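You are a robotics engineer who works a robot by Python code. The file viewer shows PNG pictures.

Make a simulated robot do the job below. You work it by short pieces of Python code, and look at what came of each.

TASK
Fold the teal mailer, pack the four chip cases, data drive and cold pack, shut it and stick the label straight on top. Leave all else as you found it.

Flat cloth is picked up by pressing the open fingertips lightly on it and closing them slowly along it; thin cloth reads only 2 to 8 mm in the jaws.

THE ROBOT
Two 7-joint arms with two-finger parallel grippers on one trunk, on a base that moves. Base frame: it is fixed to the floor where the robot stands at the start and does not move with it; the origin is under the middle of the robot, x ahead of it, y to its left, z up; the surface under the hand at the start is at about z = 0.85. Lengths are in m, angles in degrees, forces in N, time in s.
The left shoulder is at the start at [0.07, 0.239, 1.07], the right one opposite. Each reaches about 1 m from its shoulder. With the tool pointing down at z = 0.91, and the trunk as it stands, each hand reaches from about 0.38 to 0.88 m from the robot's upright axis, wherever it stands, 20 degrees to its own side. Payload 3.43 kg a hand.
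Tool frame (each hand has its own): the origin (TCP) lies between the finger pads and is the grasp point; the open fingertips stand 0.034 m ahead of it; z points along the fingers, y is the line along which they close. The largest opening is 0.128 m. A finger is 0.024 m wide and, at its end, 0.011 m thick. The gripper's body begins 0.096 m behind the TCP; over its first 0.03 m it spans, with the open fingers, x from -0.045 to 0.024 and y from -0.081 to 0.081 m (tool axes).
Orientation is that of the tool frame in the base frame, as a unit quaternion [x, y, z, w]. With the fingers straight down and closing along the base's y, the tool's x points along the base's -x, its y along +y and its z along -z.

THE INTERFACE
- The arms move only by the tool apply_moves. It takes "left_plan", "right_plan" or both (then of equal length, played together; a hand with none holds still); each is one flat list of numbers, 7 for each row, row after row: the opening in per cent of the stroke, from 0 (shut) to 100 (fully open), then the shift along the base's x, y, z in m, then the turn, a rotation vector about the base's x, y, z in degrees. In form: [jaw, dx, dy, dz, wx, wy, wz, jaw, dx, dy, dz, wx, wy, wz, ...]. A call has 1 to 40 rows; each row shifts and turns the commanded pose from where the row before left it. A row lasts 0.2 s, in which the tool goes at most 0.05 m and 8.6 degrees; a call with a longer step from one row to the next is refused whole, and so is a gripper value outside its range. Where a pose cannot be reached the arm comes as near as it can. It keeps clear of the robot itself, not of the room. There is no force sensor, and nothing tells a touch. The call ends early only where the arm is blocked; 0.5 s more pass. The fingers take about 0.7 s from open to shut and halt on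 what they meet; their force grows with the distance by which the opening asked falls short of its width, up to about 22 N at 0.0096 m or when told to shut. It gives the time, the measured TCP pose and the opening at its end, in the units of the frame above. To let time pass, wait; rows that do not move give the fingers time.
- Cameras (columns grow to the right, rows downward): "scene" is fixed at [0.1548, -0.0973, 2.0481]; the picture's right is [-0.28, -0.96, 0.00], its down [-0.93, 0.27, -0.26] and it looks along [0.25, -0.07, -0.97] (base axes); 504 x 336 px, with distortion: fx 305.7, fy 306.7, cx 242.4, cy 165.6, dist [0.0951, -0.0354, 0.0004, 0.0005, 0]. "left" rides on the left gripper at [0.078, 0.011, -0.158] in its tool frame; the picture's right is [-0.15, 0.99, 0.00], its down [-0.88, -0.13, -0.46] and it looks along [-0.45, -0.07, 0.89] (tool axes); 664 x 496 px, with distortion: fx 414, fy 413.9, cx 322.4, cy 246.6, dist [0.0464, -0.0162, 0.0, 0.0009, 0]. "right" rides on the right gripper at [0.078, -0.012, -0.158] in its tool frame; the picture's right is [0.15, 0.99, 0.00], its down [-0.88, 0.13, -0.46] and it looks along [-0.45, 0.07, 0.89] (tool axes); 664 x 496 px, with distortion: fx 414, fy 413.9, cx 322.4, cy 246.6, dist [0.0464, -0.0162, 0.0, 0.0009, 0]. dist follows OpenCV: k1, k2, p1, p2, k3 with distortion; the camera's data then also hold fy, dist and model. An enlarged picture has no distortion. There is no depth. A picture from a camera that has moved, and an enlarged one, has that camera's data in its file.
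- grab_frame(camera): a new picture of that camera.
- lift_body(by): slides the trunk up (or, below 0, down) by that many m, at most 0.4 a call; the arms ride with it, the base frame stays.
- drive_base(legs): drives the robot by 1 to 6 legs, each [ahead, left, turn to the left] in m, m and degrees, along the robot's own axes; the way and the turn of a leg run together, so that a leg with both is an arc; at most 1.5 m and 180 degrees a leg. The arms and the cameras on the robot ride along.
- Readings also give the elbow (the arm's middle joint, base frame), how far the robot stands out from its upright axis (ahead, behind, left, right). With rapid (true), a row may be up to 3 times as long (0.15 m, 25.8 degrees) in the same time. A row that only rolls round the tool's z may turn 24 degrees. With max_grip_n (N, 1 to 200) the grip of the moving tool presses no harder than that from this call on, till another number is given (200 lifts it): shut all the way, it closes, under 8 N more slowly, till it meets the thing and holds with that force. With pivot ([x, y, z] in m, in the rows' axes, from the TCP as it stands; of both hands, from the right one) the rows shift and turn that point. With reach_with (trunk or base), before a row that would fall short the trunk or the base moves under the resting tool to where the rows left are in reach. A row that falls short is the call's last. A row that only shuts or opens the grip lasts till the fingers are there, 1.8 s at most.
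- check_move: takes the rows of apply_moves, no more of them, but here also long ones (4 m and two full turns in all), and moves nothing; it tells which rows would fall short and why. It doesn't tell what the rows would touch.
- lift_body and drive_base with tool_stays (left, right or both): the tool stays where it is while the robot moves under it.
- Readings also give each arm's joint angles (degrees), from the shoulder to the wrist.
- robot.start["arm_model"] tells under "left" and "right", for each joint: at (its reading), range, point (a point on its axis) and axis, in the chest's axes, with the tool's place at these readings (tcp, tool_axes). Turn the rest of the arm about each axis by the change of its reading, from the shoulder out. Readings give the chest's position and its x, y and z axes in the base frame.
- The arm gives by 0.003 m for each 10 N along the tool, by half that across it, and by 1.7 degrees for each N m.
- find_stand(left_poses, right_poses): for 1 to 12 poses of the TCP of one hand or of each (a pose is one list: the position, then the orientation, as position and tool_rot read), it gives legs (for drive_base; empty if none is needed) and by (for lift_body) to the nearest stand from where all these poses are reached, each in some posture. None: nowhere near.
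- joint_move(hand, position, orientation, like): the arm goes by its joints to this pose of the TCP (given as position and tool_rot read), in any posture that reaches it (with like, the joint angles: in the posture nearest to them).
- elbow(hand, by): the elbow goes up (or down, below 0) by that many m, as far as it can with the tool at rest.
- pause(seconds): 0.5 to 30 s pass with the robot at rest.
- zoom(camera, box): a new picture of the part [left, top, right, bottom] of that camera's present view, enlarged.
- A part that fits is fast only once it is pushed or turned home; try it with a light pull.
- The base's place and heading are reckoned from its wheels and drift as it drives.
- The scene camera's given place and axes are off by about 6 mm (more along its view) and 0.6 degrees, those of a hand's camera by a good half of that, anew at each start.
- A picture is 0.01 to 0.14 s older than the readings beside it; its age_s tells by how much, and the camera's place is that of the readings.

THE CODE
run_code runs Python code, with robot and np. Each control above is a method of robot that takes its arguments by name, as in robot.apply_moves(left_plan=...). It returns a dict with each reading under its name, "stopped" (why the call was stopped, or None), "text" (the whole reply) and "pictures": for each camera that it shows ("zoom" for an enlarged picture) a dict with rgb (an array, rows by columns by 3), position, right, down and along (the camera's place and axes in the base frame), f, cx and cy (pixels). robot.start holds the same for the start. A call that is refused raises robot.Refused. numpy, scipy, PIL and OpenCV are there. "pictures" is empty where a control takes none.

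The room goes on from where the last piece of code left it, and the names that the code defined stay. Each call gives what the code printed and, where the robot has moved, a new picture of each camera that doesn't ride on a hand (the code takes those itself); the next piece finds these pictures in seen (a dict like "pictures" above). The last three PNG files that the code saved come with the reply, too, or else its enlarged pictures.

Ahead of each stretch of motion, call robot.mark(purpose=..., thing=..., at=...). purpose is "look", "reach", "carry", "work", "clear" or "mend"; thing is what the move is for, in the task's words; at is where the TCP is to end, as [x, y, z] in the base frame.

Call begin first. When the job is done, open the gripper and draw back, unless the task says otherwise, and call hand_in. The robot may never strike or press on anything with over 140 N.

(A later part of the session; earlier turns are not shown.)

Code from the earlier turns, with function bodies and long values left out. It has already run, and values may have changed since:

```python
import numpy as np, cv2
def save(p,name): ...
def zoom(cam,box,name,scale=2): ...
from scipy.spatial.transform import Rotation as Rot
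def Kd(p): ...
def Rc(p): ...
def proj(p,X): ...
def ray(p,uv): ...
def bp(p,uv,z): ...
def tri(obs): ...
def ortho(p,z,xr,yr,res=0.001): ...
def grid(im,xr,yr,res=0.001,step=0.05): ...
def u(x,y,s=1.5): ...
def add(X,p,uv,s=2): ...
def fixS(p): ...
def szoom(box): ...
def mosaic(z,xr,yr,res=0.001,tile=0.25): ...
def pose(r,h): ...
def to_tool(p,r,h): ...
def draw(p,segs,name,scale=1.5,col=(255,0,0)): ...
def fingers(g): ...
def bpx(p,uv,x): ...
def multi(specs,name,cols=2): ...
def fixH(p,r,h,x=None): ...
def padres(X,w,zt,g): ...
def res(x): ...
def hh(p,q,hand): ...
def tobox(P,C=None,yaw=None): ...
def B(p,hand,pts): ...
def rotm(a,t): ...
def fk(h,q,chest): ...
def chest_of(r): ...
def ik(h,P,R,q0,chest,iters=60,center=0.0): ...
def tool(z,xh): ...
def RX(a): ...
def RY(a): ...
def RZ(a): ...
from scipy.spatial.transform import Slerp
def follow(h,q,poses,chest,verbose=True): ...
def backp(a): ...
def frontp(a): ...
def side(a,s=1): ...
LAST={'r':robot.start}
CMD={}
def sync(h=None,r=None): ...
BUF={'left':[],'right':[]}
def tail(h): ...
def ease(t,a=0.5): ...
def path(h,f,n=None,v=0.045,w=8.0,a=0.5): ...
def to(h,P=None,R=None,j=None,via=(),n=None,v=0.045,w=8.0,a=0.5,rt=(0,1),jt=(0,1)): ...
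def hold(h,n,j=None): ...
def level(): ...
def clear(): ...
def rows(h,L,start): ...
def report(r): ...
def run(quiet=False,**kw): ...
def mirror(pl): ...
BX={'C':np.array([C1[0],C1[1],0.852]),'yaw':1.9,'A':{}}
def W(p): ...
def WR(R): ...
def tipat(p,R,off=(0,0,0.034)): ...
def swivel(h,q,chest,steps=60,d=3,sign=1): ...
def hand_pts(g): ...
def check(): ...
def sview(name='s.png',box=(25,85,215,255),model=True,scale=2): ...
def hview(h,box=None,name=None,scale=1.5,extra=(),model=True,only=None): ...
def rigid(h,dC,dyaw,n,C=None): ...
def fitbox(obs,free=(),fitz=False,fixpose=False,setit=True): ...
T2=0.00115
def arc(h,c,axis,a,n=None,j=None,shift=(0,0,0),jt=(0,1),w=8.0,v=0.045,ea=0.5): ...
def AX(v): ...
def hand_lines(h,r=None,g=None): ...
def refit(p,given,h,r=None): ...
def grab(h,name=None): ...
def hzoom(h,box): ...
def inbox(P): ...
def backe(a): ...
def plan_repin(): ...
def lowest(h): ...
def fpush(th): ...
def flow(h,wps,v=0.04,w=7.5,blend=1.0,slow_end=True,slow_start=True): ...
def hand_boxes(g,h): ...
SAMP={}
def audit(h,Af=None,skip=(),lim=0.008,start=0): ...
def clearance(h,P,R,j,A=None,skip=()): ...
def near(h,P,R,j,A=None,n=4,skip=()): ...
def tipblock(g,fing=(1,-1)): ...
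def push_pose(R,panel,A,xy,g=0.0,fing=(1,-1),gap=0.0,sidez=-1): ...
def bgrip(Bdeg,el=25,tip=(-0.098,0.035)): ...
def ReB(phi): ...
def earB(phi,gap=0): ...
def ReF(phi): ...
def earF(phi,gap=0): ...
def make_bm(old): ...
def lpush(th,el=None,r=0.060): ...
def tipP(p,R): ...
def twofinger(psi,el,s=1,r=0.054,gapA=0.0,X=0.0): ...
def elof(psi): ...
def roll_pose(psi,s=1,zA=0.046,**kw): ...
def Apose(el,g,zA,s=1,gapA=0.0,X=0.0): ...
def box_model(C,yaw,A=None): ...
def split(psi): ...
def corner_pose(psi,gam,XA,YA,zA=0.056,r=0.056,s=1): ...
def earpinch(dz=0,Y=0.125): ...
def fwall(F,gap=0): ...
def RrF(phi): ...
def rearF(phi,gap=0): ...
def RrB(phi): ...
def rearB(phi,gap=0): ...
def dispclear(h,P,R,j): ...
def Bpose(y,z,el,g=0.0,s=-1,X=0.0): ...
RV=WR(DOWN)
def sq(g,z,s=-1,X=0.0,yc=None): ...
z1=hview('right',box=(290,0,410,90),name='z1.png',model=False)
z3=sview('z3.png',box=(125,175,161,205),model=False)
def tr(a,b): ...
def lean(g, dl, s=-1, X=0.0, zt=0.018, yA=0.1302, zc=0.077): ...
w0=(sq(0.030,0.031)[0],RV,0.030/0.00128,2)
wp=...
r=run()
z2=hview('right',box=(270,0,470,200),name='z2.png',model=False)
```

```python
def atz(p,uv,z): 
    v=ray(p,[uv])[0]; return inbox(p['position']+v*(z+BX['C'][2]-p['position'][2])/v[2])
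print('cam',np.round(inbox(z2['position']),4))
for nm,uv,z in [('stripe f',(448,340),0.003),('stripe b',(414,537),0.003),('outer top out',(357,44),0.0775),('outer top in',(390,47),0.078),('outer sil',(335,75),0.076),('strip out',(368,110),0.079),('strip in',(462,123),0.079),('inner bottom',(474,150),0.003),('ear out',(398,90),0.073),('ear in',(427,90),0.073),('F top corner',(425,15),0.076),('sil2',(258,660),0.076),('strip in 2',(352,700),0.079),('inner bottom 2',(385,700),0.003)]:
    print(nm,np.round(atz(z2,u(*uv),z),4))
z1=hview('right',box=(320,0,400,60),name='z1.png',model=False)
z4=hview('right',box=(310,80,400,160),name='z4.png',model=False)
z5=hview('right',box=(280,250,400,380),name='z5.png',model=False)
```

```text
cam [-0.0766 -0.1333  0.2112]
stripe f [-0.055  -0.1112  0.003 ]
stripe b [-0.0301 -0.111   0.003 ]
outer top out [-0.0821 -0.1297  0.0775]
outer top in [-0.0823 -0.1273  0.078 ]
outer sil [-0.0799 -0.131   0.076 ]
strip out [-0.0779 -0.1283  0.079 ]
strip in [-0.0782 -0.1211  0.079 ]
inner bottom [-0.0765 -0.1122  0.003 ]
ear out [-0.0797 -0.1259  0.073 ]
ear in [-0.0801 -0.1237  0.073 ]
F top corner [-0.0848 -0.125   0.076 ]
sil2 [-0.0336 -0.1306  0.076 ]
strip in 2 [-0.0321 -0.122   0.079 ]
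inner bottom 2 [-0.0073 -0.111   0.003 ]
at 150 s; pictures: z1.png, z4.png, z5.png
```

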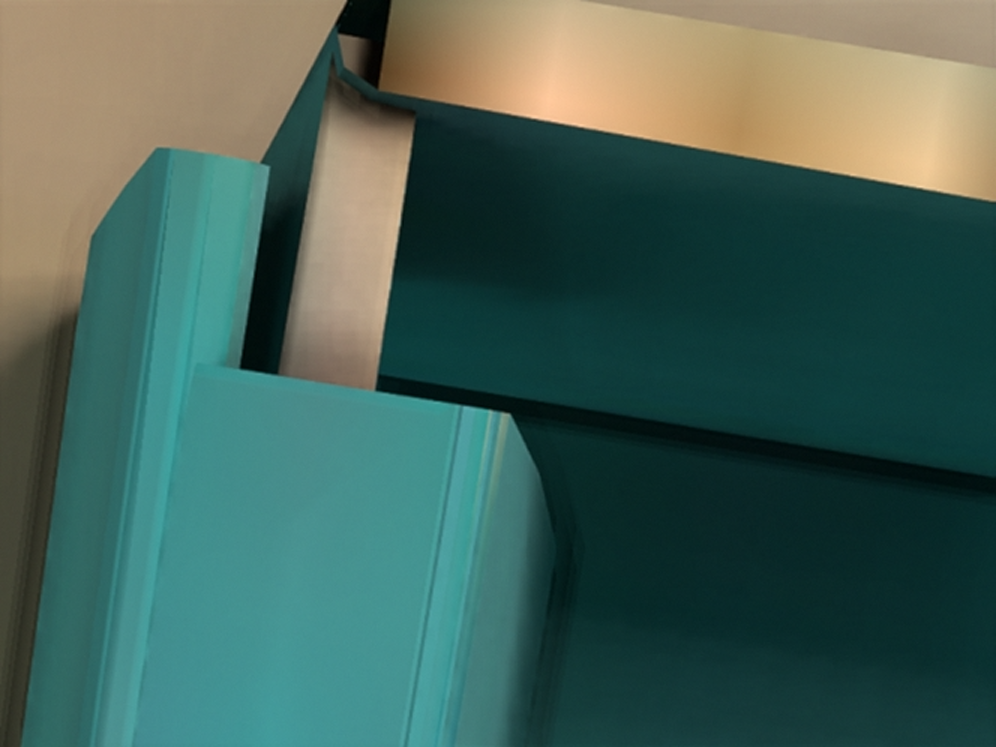

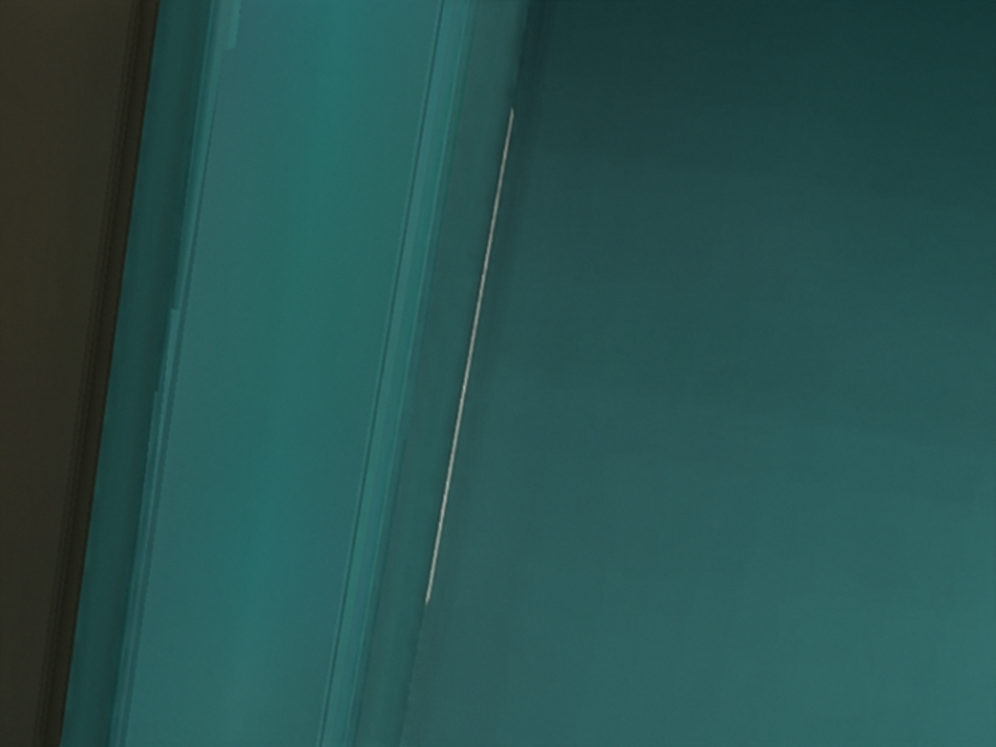

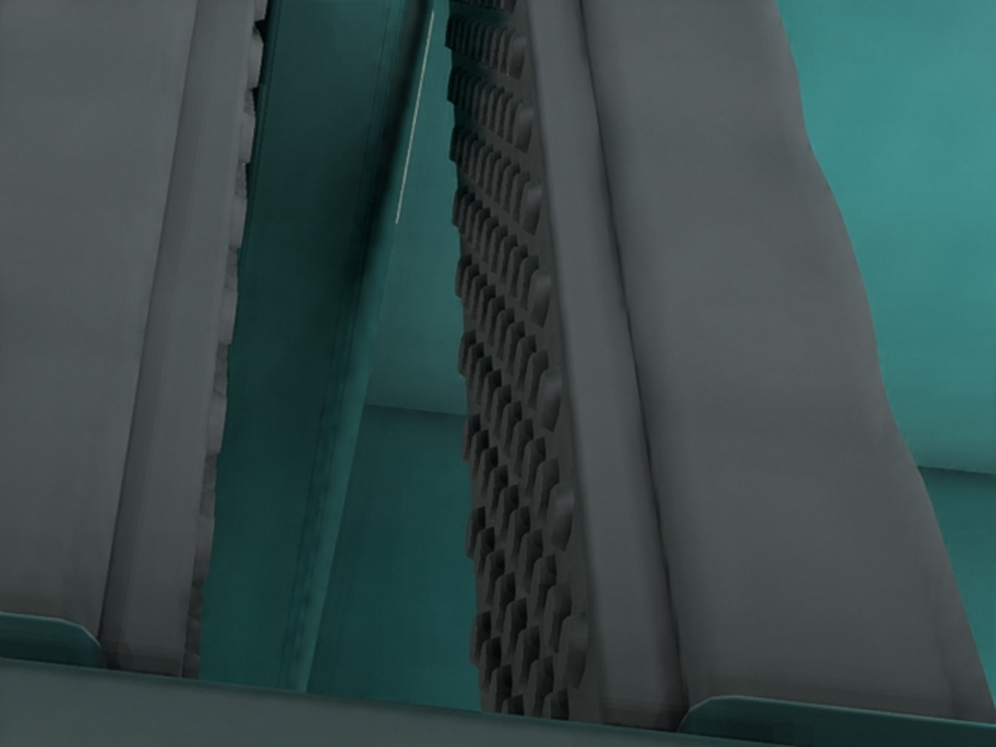

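```python
clear()
def lj(g,dl,j,n,**k): P,R,_=lean(g,dl,**k); return (P,R,j,n)
wp=[lj(0.022,1.5,0.022/0.00128,1.5,zt=0.021),lj(0.030,7,0.030/0.00128,2,zt=0.012),lj(0.024,7,0,2,zt=0.012),lj(0.023,6.5,0,1.5,zt=0.012),lj(0.015,3,0,2,zt=0.012),lj(0.009,0,0,2,zt=0.012)]
for P,R,j,n in wp:
    print(np.round(inbox(P+R.apply([0,0,0.034])),4),round(j*1.28,1))
flow('right',wp,blend=0.6); hold('right',1)
assert check()
robot.mark(purpose="work",thing="teal mailer: right inner wall tabs",at=[float(v) for v in wp[-1][0]])
r=run(); print([l for l in r['text'].split('\n') if 'click' in l.lower() or 'hear' in l.lower()])
z2=hview('right',box=(270,0,470,200),name='z2.png',model=False)
pr=hview('right',name='r.png',extra=hand_lines('right'),only=('slotR0','slotR1'))
```

```text
[-0.     -0.1207  0.0207] 22.0
[ 0.     -0.1232  0.0107] 30.0
[ 0.     -0.1262  0.011 ] 0.0
[-0.     -0.1261  0.0111] 0.0
[-0.     -0.1261  0.0117] 0.0
[-0.     -0.1257  0.012 ] 0.0
13 rows; every row is in reach
left pos [0.4779 0.4294 0.8939] err mm [2.2 2.2 2.2] rot err [ 0.1 -0.5  0.4] open 0.0027 q [79.5, 34.7, -93.1, 122.0, 57.6, -87.0, 90.4] elb [0.3509, 0.759, 1.1433]
right pos [0.4951 0.1819 0.9003] err mm [2.3 1.7 3.8] rot err [-0.   0.2  0.2] open 0.0087 q [86.0, 31.2, -96.0, 104.5, -95.4, 83.1, -108.4] elb [0.3677, -0.1287, 1.1837]
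t 153.4 stopped None
[]
at 153 s; pictures: scene, z2.png, r.png
```

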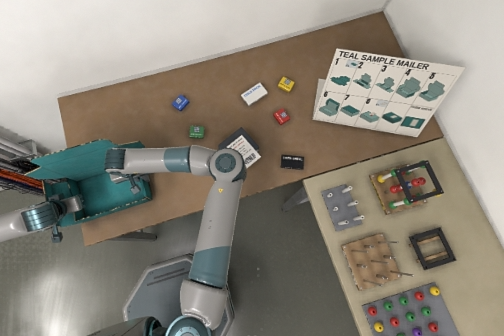

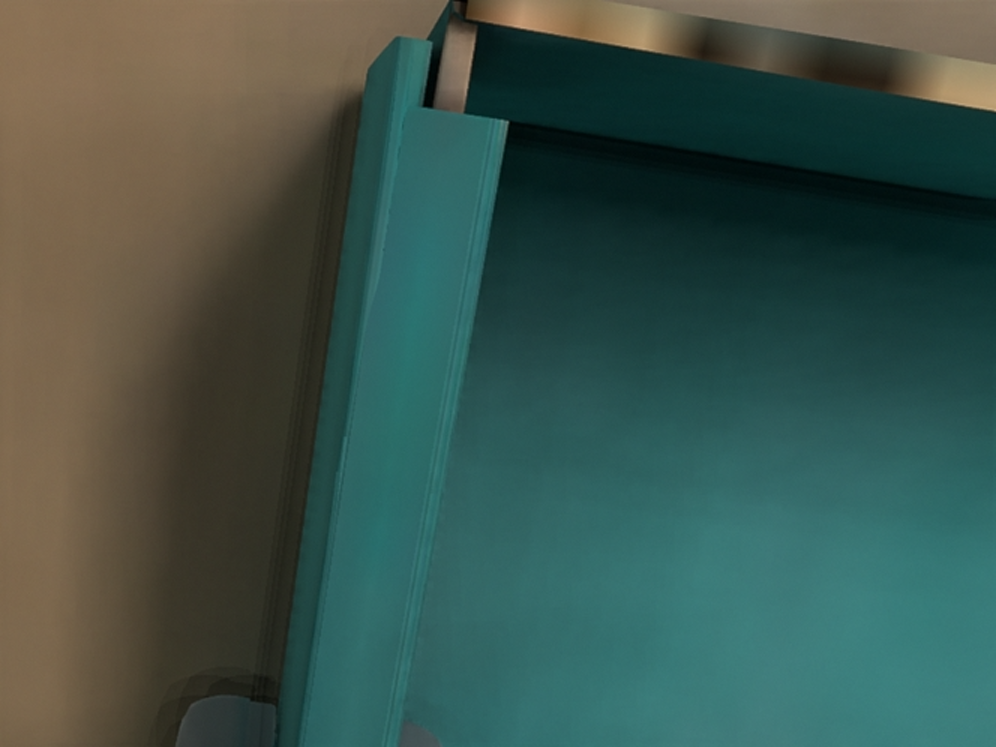

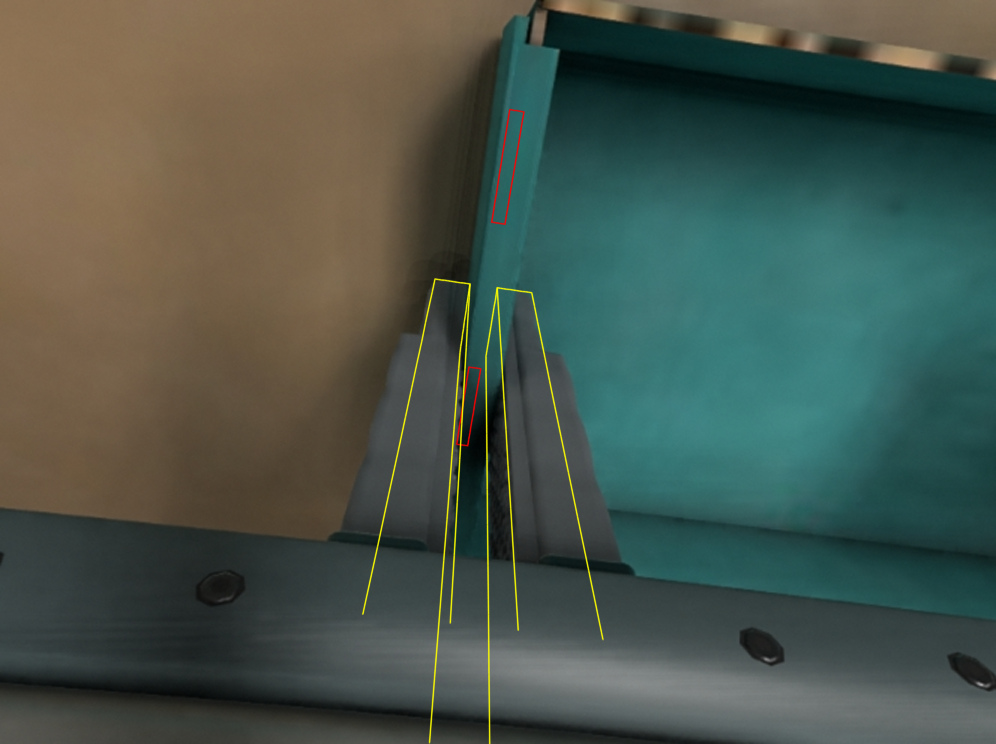

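```python
clear()
P,R,j=CMD['right']
flow('right',[(P+[0,0,-0.001],R,0.0072/0.00128,1.5),(P+[0,0,-0.0065],R,0.0072/0.00128,2.5)],blend=0.5); hold('right',1)
flow('right',[(P+[0,0,-0.004],R,0,2)],blend=0.5)
assert check()
robot.mark(purpose="work",thing="teal mailer: right inner wall, press down",at=[float(v) for v in BUF['right'][-1][0]])
r=run(); print(r['text'])
z2=hview('right',box=(270,0,470,200),name='z2.png',model=False)
PL,RL,_=CMD['left']
P1=PL-RL.apply([0,0,0.002]); P2=PL-RL.apply([0,0,0.036])+AX([0,1,0])*0.0
flow('left',[(P1,RL,0.012/0.00128,1.5),(P2,RL,0.05/0.00128,2.5)],blend=0.8)
assert check()
robot.mark(purpose="clear",thing="teal mailer: left ears",at=[float(v) for v in P2])
r=run()
pl=hview('left',name='l.png',model=False)
z3=sview('z3.png',box=(25,130,165,230),model=False)
```

```text
9 rows; every row is in reach
left pos [0.4779 0.429  0.8939] err mm [2.2 1.8 2.2] rot err [ 0.1 -0.5  0.4] open 0.0027 q [79.5, 34.7, -93.1, 122.0, 57.6, -87.0, 90.4] elb [0.3509, 0.759, 1.1433]
right pos [0.4938 0.1834 0.8974] err mm [1.  3.2 4.9] rot err [-0.   0.1  0.2] open 0.0091 q [85.6, 31.1, -96.1, 104.5, -95.9, 82.9, -108.3] elb [0.3675, -0.1298, 1.181]
t 155.4 stopped None
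time: 155.4
left_position: [0.4779, 0.429, 0.8939]
left_tool_rot: [-0.014, 0.985, 0.003, 0.174]
left_opening: 0.0027
left_joint angles: [79.5, 34.7, -93.1, 122.0, 57.6, -87.0, 90.4]
left_elbow: [0.3509, 0.759, 1.1433]
right_position: [0.4938, 0.1834, 0.8974]
right_tool_rot: [-0.019, 1.0, 0.0, -0.001]
right_opening: 0.0091
right_joint angles: [85.6, 31.1, -96.1, 104.5, -95.9, 82.9, -108.3]
right_elbow: [0.3675, -0.1298, 1.181]
right joints allow a turn about the tool's z of: [280.0, -60.0]
trunk travel left (down, up): [-0.692, 0.248]
robot x, y, heading: [-0.0851, 0.3051, 0.1]
stands out: [0.627, 0.299, 0.526, 0.502]
chest position: [-0.0815, 0.3039, 1.2123]
chest axes: [[1.0, 0.0011, -0.0033], [-0.0011, 1.0, -0.0004], [0.0033, 0.0004, 1.0]]
5 rows; every row is in reach
left pos [0.4668 0.4257 0.9274] err mm [ 3.1 -1.2  1.7] rot err [-0.1  0.2  0. ] open 0.0499 q [82.3, 34.8, -91.6, 124.7, 61.9, -89.1, 91.6] elb [0.3524, 0.7595, 1.1658]
right pos [0.4939 0.1832 0.8974] err mm [1.1 3.  4.9] rot err [ 0.1  0.2 -0. ] open 0.0091 q [85.4, 31.3, -96.1, 104.7, -96.1, 82.6, -107.9] elb [0.3655, -0.1272, 1.1786]
t 157.1 stopped None
at 157 s; pictures: scene, z2.png, l.png, z3.png
```

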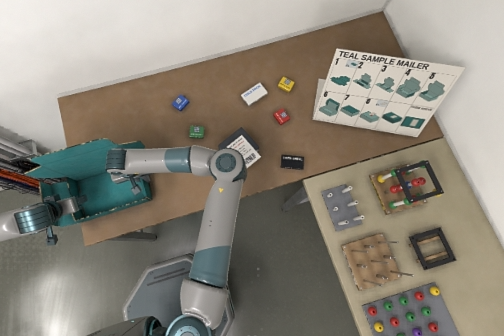

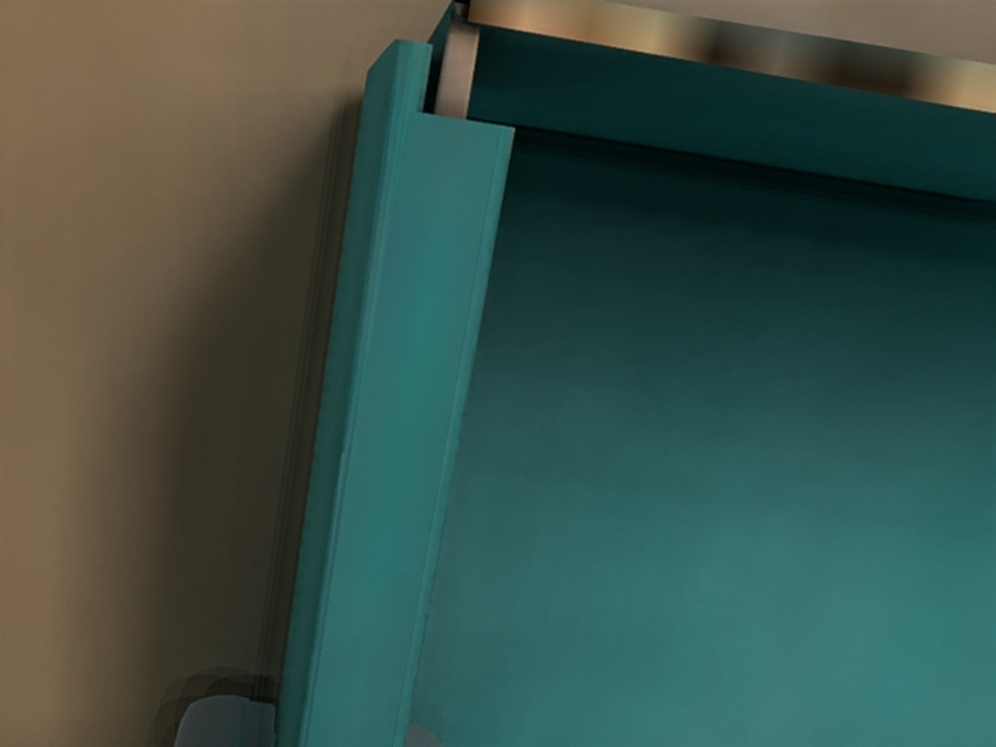

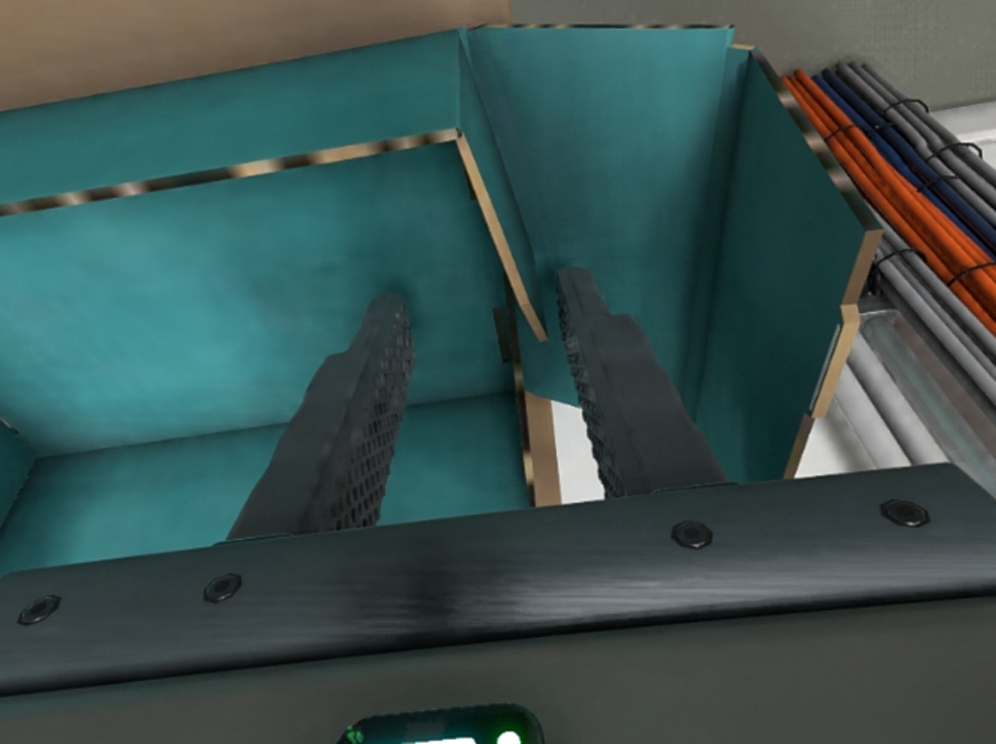

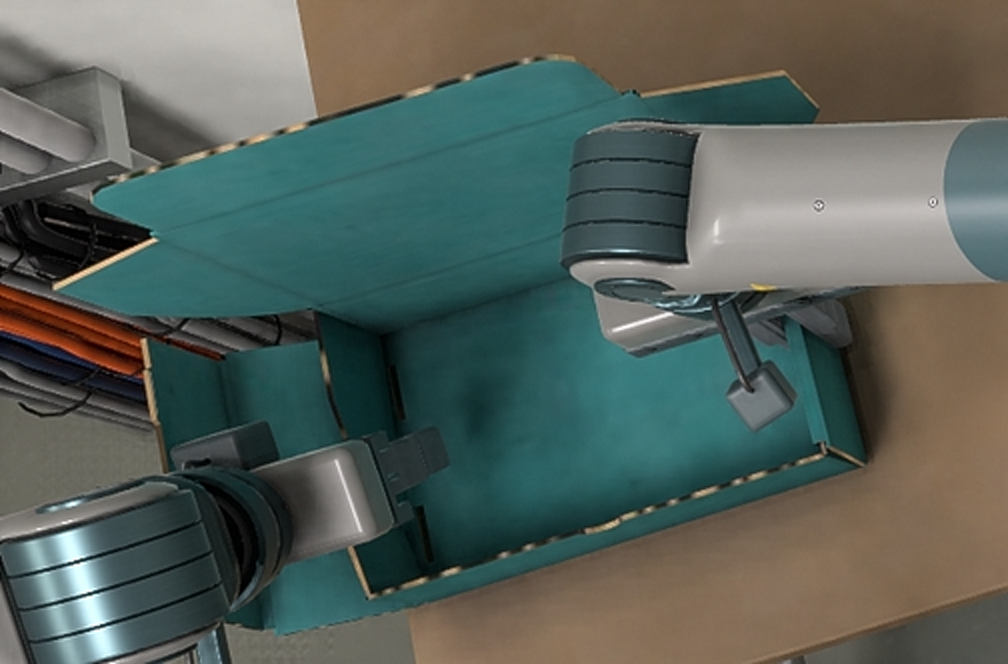

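```python
z1=hview('left',box=(0,240,100,320),name='z1.png',model=False)
z2=hview('left',box=(260,0,600,290),name='z2.png',model=False)
z4=sview('z4.png',box=(35,165,105,230),model=False)
```

```text
at 157 s; pictures: z1.png, z2.png, z4.png
```

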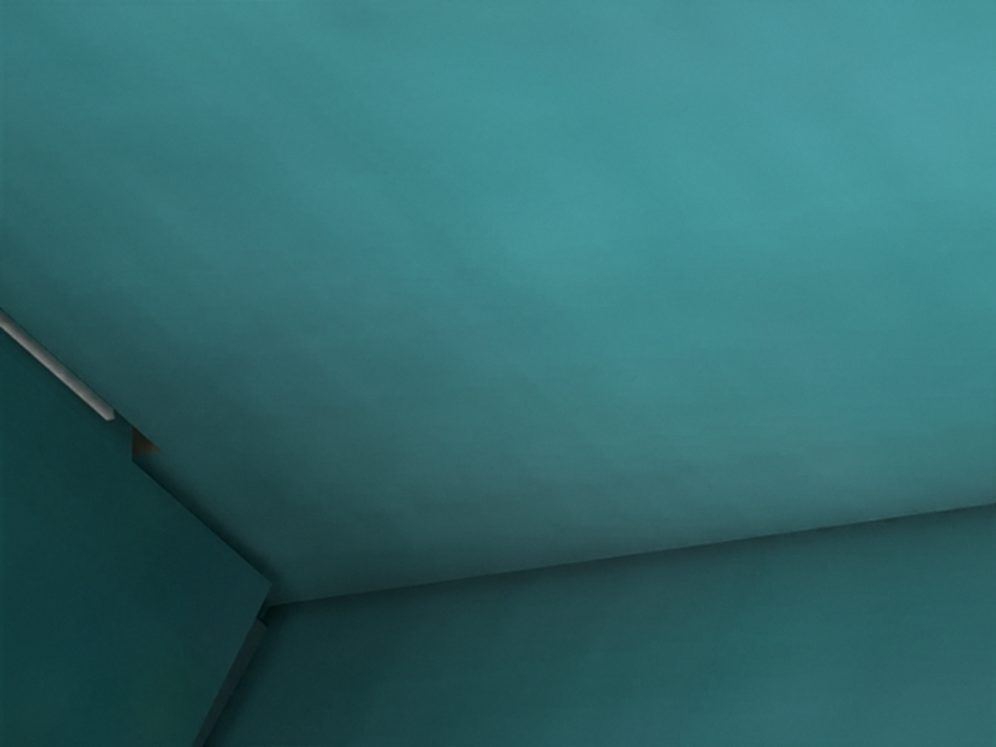

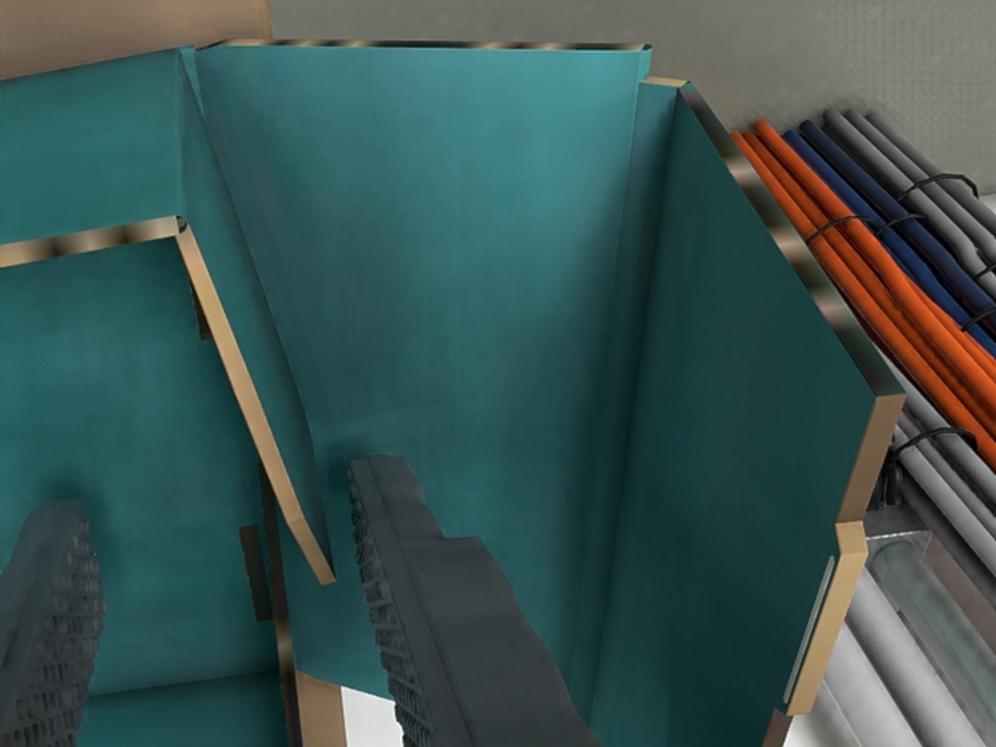

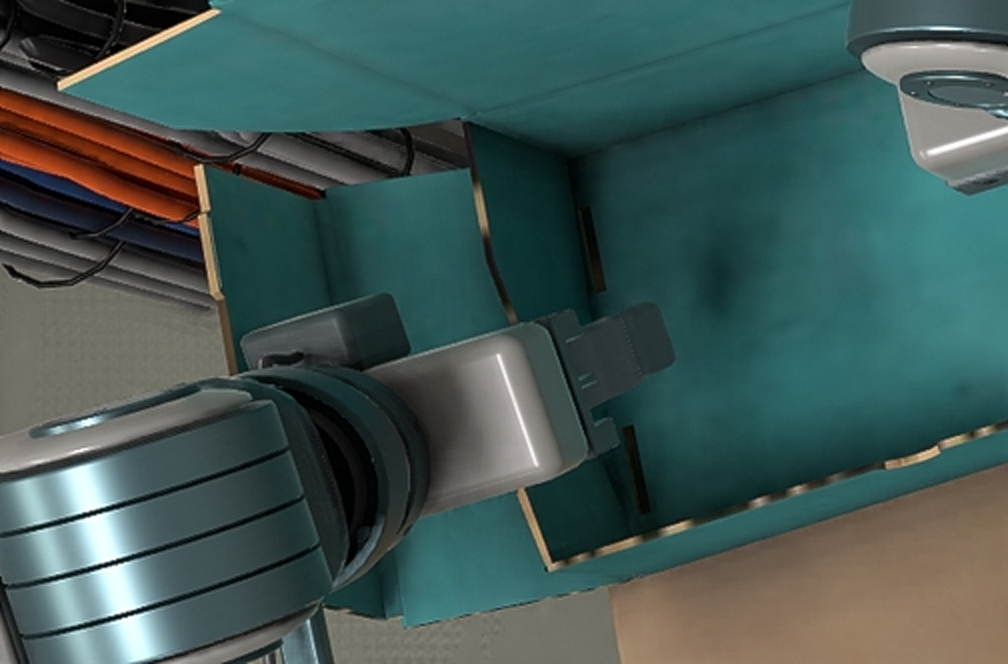

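```python
obs=[(z2,u(178,222),'F',(-0.157,0.126)),(z2,u(293,522),'FL',(-0.151,0.1777)),(z2,u(326,582),'FL',(-0.1387,0.2025)),(z2,u(645,47),'L1',(-0.083,0.2045)),(z2,u(890,397),'L3',(-0.076,0.2835)),(z2,u(852,545),'L3',(-0.0574,0.2866)),(z2,u(195,50),'base',(-0.083,0.127)),(z2,u(283,622),'BL',(0.151,0.1777)),
(z2,u(248,527),'base',(0.0264,0.122,T2)),(z2,u(264,620),'base',(0.060,0.122,T2)),
(z4,u(200,167,2),'L3',(0.076,0.2835)),(z4,u(326,192,2),'L1',(0.083,0.2045)),(z4,u(467,121,2),'B',(0.158,0.126)),(z4,u(490,255,2),'BL',(0.151,0.1777)),(z4,u(551,569,2),'F',(-0.157,0.126)),(z4,u(407,627,2),'L1',(-0.083,0.2045)),
(z4,u(585,208,2),'base',(0.060,0.122,T2)),(z4,u(600,292,2),'base',(0.0264,0.122,T2)),(z4,u(628,427,2),'base',(-0.0264,0.122,T2)),(z4,u(645,512,2),'base',(-0.060,0.122,T2)),(z4,u(62,86,2),'dL',(0.289,0.1845)),(z4,u(214,10,2),'dL',(0.313,0.118))]
BX['A'].update(L2=30,L3=35)
c,y,a=fitbox(obs,free=('F','B','FL','BL','L1','L3','lid','rx'),fitz=True,setit=False)
M=box_model(c,y,a)
draw(z2,list(M.values()),'z2.png',1.5); draw(z4,list(M.values()),'z4.png',2)
print(BX['C'])
```

```text
C [0.4918 0.3082 0.8503] yaw 3.07 {'F': 86.6, 'B': 97.2, 'FL': 82.9, 'BL': 87.2, 'L1': 30.8, 'L3': 33.0, 'lid': -8.8, 'rx': -0.0} res mm [ 0.9 -2.5  0.2 -1.3 -0.6 -0.7  2.5 -3.2  1.1 -1.   1.3  0.9 -1.7 -3.5  4.3 14.5  1.5 -1.9  2.4 -1.5  1.6 -3.2  0.1 -1.8 -2.1  4.5  4.8  9.2  0.
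 -2.6  1.1 -2.6 -0.1 -1.7  1.  -2.2  1.1 -3.3  1.6 -3.1 -2.   1.8  2.7 -1.7]
[0.4885 0.3059 0.8505]
at 157 s; pictures: z2.png, z4.png
```

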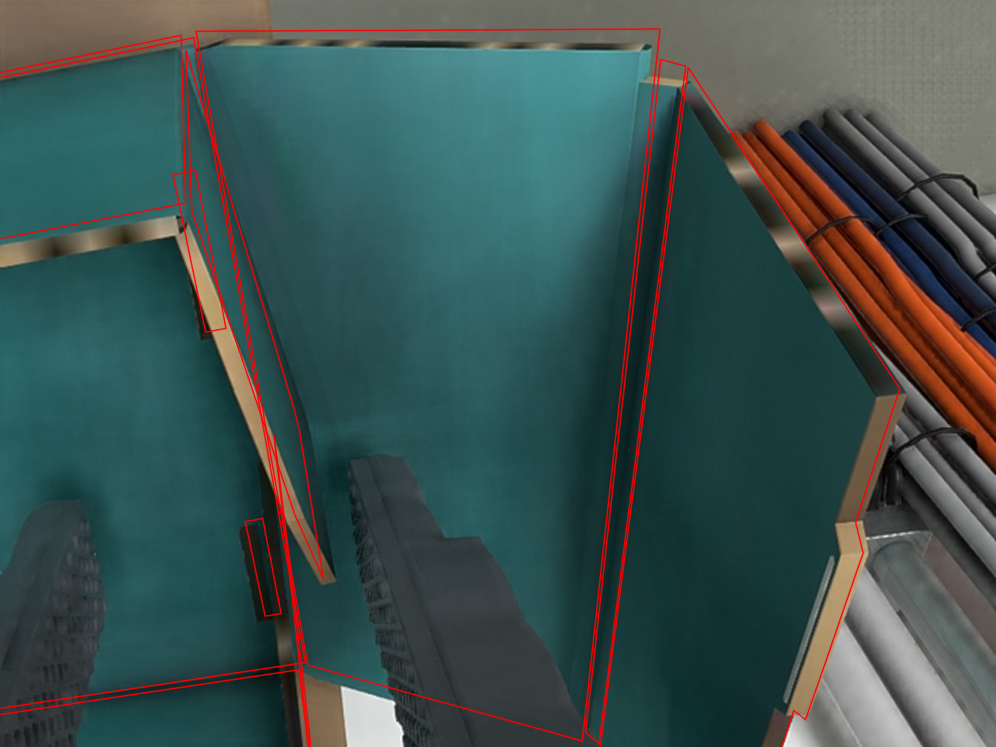

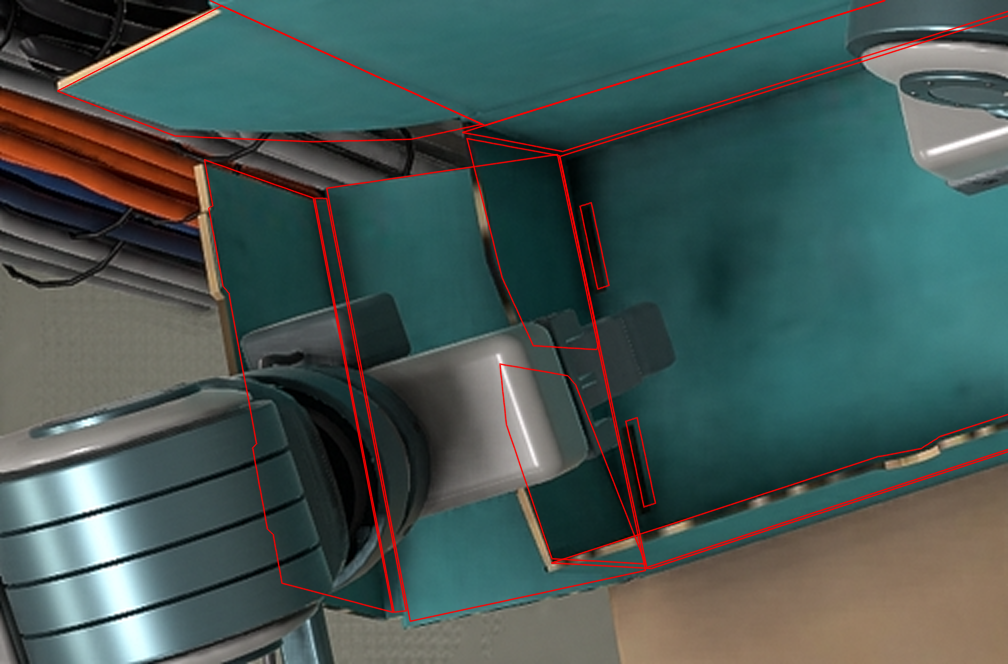

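```python
obs[7]=(z2,u(283,622),'BL',(0.1387,0.2025))
c,y,a=fitbox(obs,free=('F','B','FL','BL','L1','L3','lid'),fitz=True,setit=False)
c2,y2,a2=fitbox(obs[:10],free=('F','FL','BL','L1','L3'),fitz=True,setit=False)
c3,y3,a3=fitbox(obs[10:],free=('F','B','BL','L1','L3','lid'),setit=False)
print(pose(LAST['r'],'right')[0],CMD['right'][0],pose(LAST['r'],'left')[0],CMD['left'][0])
```

```text
C [0.4894 0.3067 0.8539] yaw 2.88 {'F': 87.1, 'B': 91.4, 'FL': 81.6, 'BL': 88.1, 'L1': 30.4, 'L3': 33.9, 'lid': 0.0} res mm [-0.5 -1.8  0.1 -0.4 -0.1  0.1  3.  -4.   1.5 -0.3  1.5  2.2 -3.2 -4.3  0.1 -1.5 -0.  -0.8  0.9 -0.1  2.1 -2.7 -0.1 -1.1 -3.9 -3.1  0.7  1.6 -0.6
 -1.8  0.4 -1.1  0.1 -0.9  1.1 -1.2  1.  -2.1  1.4 -1.7 -3.   1.1  2.3 -0.9]
C [0.4941 0.3064 0.8487] yaw 2.40 {'F': 86.0, 'FL': 81.2, 'BL': 88.0, 'L1': 27.7, 'L3': 35.0} res mm [ 0.5 -0.1  0.4  0.1 -0.   0.8  1.2  0.4 -0.2 -0.4  0.2  0.5 -1.9  0.6 -0.3 -2.6 -0.2  0.3  0.3  0.3]
C [0.4882 0.3085 0.8505] yaw 2.45 {'F': 86.6, 'B': 91.0, 'BL': 88.0, 'L1': 29.1, 'L3': 33.2, 'lid': 0.1} res mm [-0.1 -0.3  0.7  0.3 -3.3 -2.3  0.6  2.5 -1.2  0.3 -0.4  0.   0.5  0.5  1.2  0.2  0.6 -0.7  0.7 -0.3 -2.2  0.7  3.  -0.8]
[0.4939 0.1832 0.8974] [0.4928 0.1802 0.8925] [0.4668 0.4257 0.9274] [0.4637 0.4269 0.9257]
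at 157 s; pictures: none, as the robot has not moved
```

```python
BX.update(C=np.array([0.489,0.307,0.8505]),yaw=2.4); BX['A'].update(F=86.6,B=91.2,lid=0,dL=0,dR=0,FL=82,BL=88,L1=29.5,L2=30,L3=33.5,R1=90,R2=90,R3=90,FR=90,BR=90)
def Atip(y,z,el,g,s=1,X=0.0):
    R=WR(side(el,s)); return W([X,s*y,z])-R.apply([0,s*g/2,0.034]),R,g/0.00128
clear()
PL,RL,_=CMD['left']
Rm=Slerp([0,1],Rot.concatenate([RL,WR(side(60,1))]))(0.45)
wA=[(W([-0.01,0.158,0.128])-Rm.apply([0,0.03,0.034]),Rm,0.06/0.00128),Atip(0.195,0.148,58,0.08),Atip(0.222,0.11,48,0.105),Atip(0.214,0.034,42,0.118)]
wB=[Atip(0.178,0.032,42,0.118),Atip(0.156,0.044,42,0.118),Atip(0.141,0.052,42,0.118)]
flow('left',wA+[w+(1.5,) for w in wB],blend=1.2)
def L1of(i):
    P,R,j=BUF['left'][i]; a=inbox(P+R.apply([0,j*0.00064,0.034]))
    if a[2]>0.07: return {}
    best=29.5
    for L in np.arange(29.5,91,0.5):
        A=dict(BX['A']); A['L1']=L
        c=clearance('left',P,R,j,A,skip=[k for k in SAMP if k not in('L1','L2')]+['table'])
        if min(v for k,v in c.items() if k[1]=='finger+1')<0: best=L+0.5
    return {'L1':best}
for i,(P,R,j) in enumerate(BUF['left']):
    A=L1of(i); print(i,np.round(inbox(P+R.apply([0,j*0.00064,0.034])),3),A,near('left',P,R,j,A,3))
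ok=check()
```

```text
0 [-0.009  0.148  0.059] {'L1': np.float64(76.5)} [(-9.1, ('L3', 'finger-1')), (0.5, ('L1', 'finger+1')), (0.5, ('L2', 'finger+1'))]
1 [-0.009  0.153  0.094] {} [(19.1, ('L3', 'finger+1')), (27.3, ('FL', 'finger+1')), (42.8, ('BL', 'finger+1'))]
2 [-0.009  0.16   0.124] {} [(22.8, ('L3', 'finger+1')), (55.9, ('FL', 'finger+1')), (67.4, ('tuck', 'body'))]
3 [-0.006  0.172  0.135] {} [(16.9, ('L3', 'finger+1')), (55.4, ('tuck', 'body')), (72.7, ('FL', 'finger+1'))]
4 [-0.003  0.185  0.142] {} [(18.8, ('L3', 'finger+1')), (53.6, ('tuck', 'body')), (69.6, ('dL', 'finger+1'))]
5 [-0.     0.2    0.139] {} [(20.6, ('L3', 'finger+1')), (65.9, ('dL', 'finger-1')), (66.5, ('lid', 'finger-1'))]
6 [-0.     0.217  0.112] {} [(21.5, ('L3', 'finger+1')), (65.5, ('dL', 'finger-1')), (67.6, ('lid', 'finger-1'))]
7 [0.    0.218 0.072] {} [(20.6, ('L3', 'finger+1')), (34.6, ('L2', 'finger+1')), (39.5, ('L1', 'finger+1'))]
8 [-0.     0.209  0.039] {'L1': 29.5} [(10.6, ('L2', 'finger+1')), (10.6, ('L3', 'finger+1')), (12.8, ('L1', 'finger+1'))]
9 [-0.     0.188  0.033] {'L1': np.float64(31.5)} [(0.1, ('L1', 'finger+1')), (0.2, ('L2', 'finger+1')), (2.1, ('L3', 'finger+1'))]
10 [0.    0.169 0.037] {'L1': np.float64(43.5)} [(0.1, ('L1', 'finger+1')), (0.8, ('L2', 'finger+1')), (3.7, ('L3', 'finger+1'))]
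11 [-0.     0.156  0.044] {'L1': np.float64(59.5)} [(0.1, ('L1', 'finger+1')), (7.5, ('L2', 'finger+1')), (11.4, ('L3', 'finger+1'))]
12 [-0.     0.145  0.05 ] {'L1': np.float64(71.5)} [(0.1, ('L1', 'finger+1')), (7.1, ('FL', 'finger+1')), (11.4, ('L2', 'finger+1'))]
13 [-0.     0.141  0.052] {'L1': np.float64(77.0)} [(0.4, ('L1', 'finger+1')), (3.0, ('FL', 'finger+1')), (10.9, ('BL', 'finger+1'))]
14 rows; every row is in reach
at 157 s; pictures: scene
```

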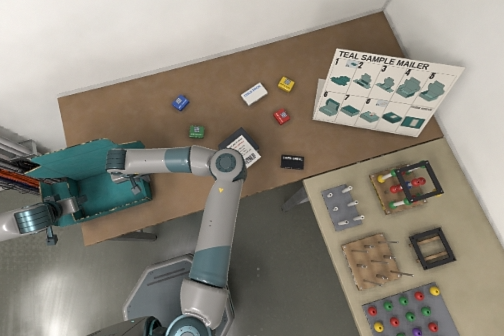

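```python
clear()
flow('left',wA+[w+(1.5,) for w in [wB[0],Atip(0.152,0.046,42,0.118)]],blend=1.2)
assert check()
robot.mark(purpose="work",thing="teal mailer: left side wall",at=[float(v) for v in BUF['left'][-1][0]])
r=run()
BX['A'].update(L1=65,FL=86)
pl=hview('left',name='l.png',extra=hand_lines('left'),only=('L1','L3','F','B','dL'))
z4=sview('z4.png',box=(35,150,125,230),model=False)
```

```text
13 rows; every row is in reach
left pos [0.4841 0.4458 0.9645] err mm [0.9 1.1 1.4] rot err [ 0.2 -0.   0.1] open 0.118 q [67.2, 53.7, -72.2, 109.5, 107.5, -55.2, 46.8] elb [0.245, 0.8681, 1.111]
right pos [0.4937 0.1835 0.8973] err mm [0.9 3.3 4.8] rot err [ 0.  -0.1  0.1] open 0.0091 q [85.7, 31.4, -96.0, 105.0, -96.0, 82.8, -107.8] elb [0.3666, -0.1282, 1.1777]
t 160.5 stopped None
at 160 s; pictures: scene, l.png, z4.png
```

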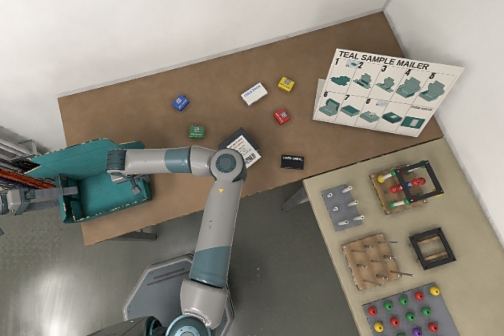

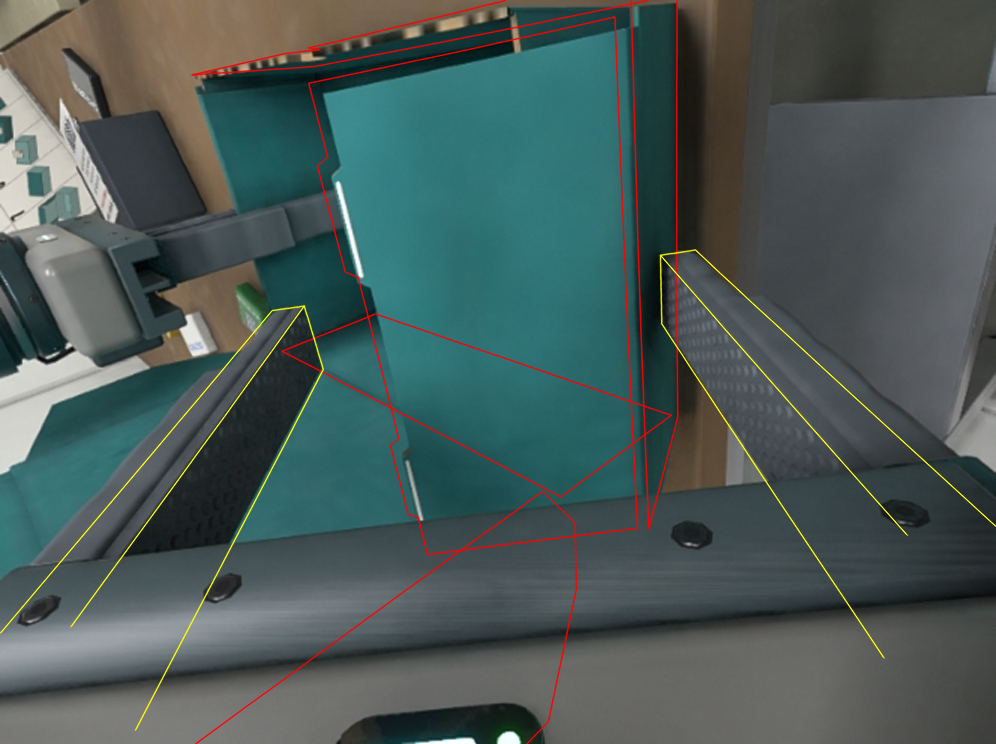

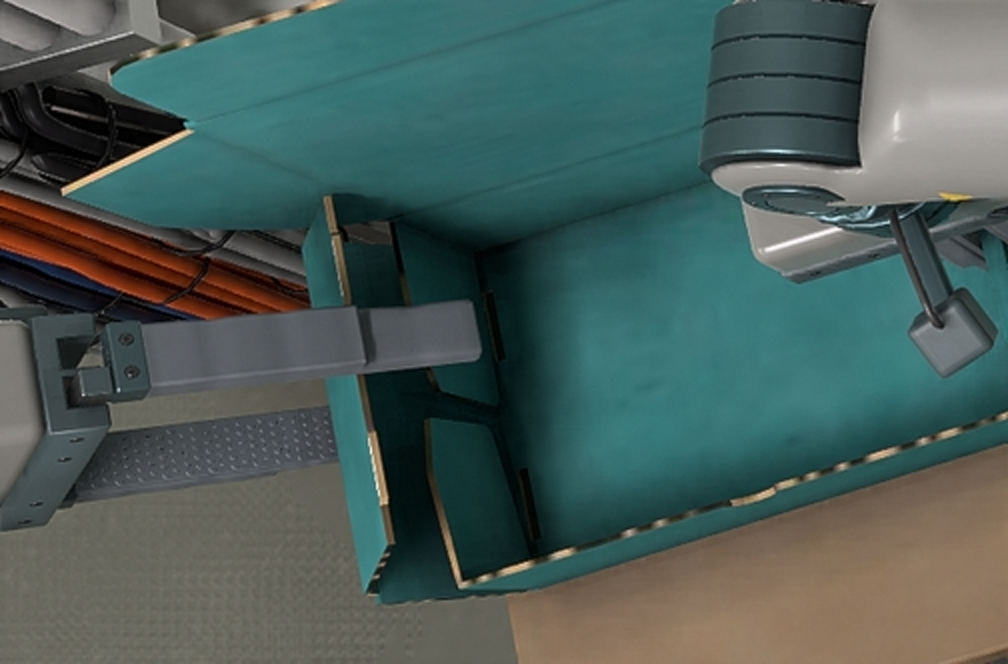

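```python
clear()
wp=[Atip(0.140,0.053,42,0.118)+(1.2,),Atip(0.1305,0.056,43,0.110)+(1.5,)]+[roll_pose(p,1,zA=z,gapA=0.0008)+(1.5,) for p,z in ((72,0.054),(90,0.050),(107,0.046),(123,0.046),(138,0.046))]
for P,R,j,n in wp:
    A_=inbox(P+R.apply([0,j*0.00064,0.034])); B_=inbox(P+R.apply([0,-j*0.00064,0.034])); print(np.round(A_,3),np.round(B_,3),round(j*1.28,1),round(np.degrees(np.arcsin(-R.apply([0,0,1])[2])),1))
flow('left',wp[:4],blend=1.0)
assert check()
robot.mark(purpose="work",thing="teal mailer: left side wall",at=[float(v) for v in BUF['left'][-1][0]])
r=run()
BX['A'].update(L1=90,FL=90,BL=90,L2=45,L3=45)
pl=hview('left',name='l.png',extra=hand_lines('left'),only=('L1','L3','F','B','dL'))
z1=hview('left',box=(0,0,400,300),name='z1.png',model=False)
z4=sview('z4.png',box=(35,150,125,230),model=False)
```

```text
[-0.     0.14   0.053] [-0.     0.061  0.141] 118.0 42.0
[-0.     0.13   0.056] [-0.     0.055  0.136] 110.0 43.0
[0.    0.13  0.054] [0.    0.076 0.1  ] 70.6 49.6
[-0.    0.13  0.05] [-0.     0.072  0.083] 66.8 60.3
[-0.     0.13   0.046] [-0.     0.073  0.067] 60.9 69.9
[-0.     0.13   0.046] [0.    0.078 0.053] 52.5 82.8
[0.    0.13  0.041] [0.    0.086 0.041] 44.1 90.0
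7 rows; every row is in reach
left pos [0.4845 0.4266 0.949 ] err mm [0.4 1.9 2.4] rot err [-0.3 -0.1  0.1] open 0.0675 q [75.8, 46.1, -79.4, 110.8, 93.7, -66.4, 63.6] elb [0.2969, 0.8292, 1.1385]
right pos [0.4937 0.1811 0.8963] err mm [0.9 0.9 3.8] rot err [-0.1 -0.2 -0.2] open 0.0091 q [85.7, 31.4, -96.0, 105.0, -96.1, 82.9, -107.6] elb [0.3666, -0.1282, 1.1777]
t 162.4 stopped None
at 162 s; pictures: scene, l.png, z1.png, z4.png
```

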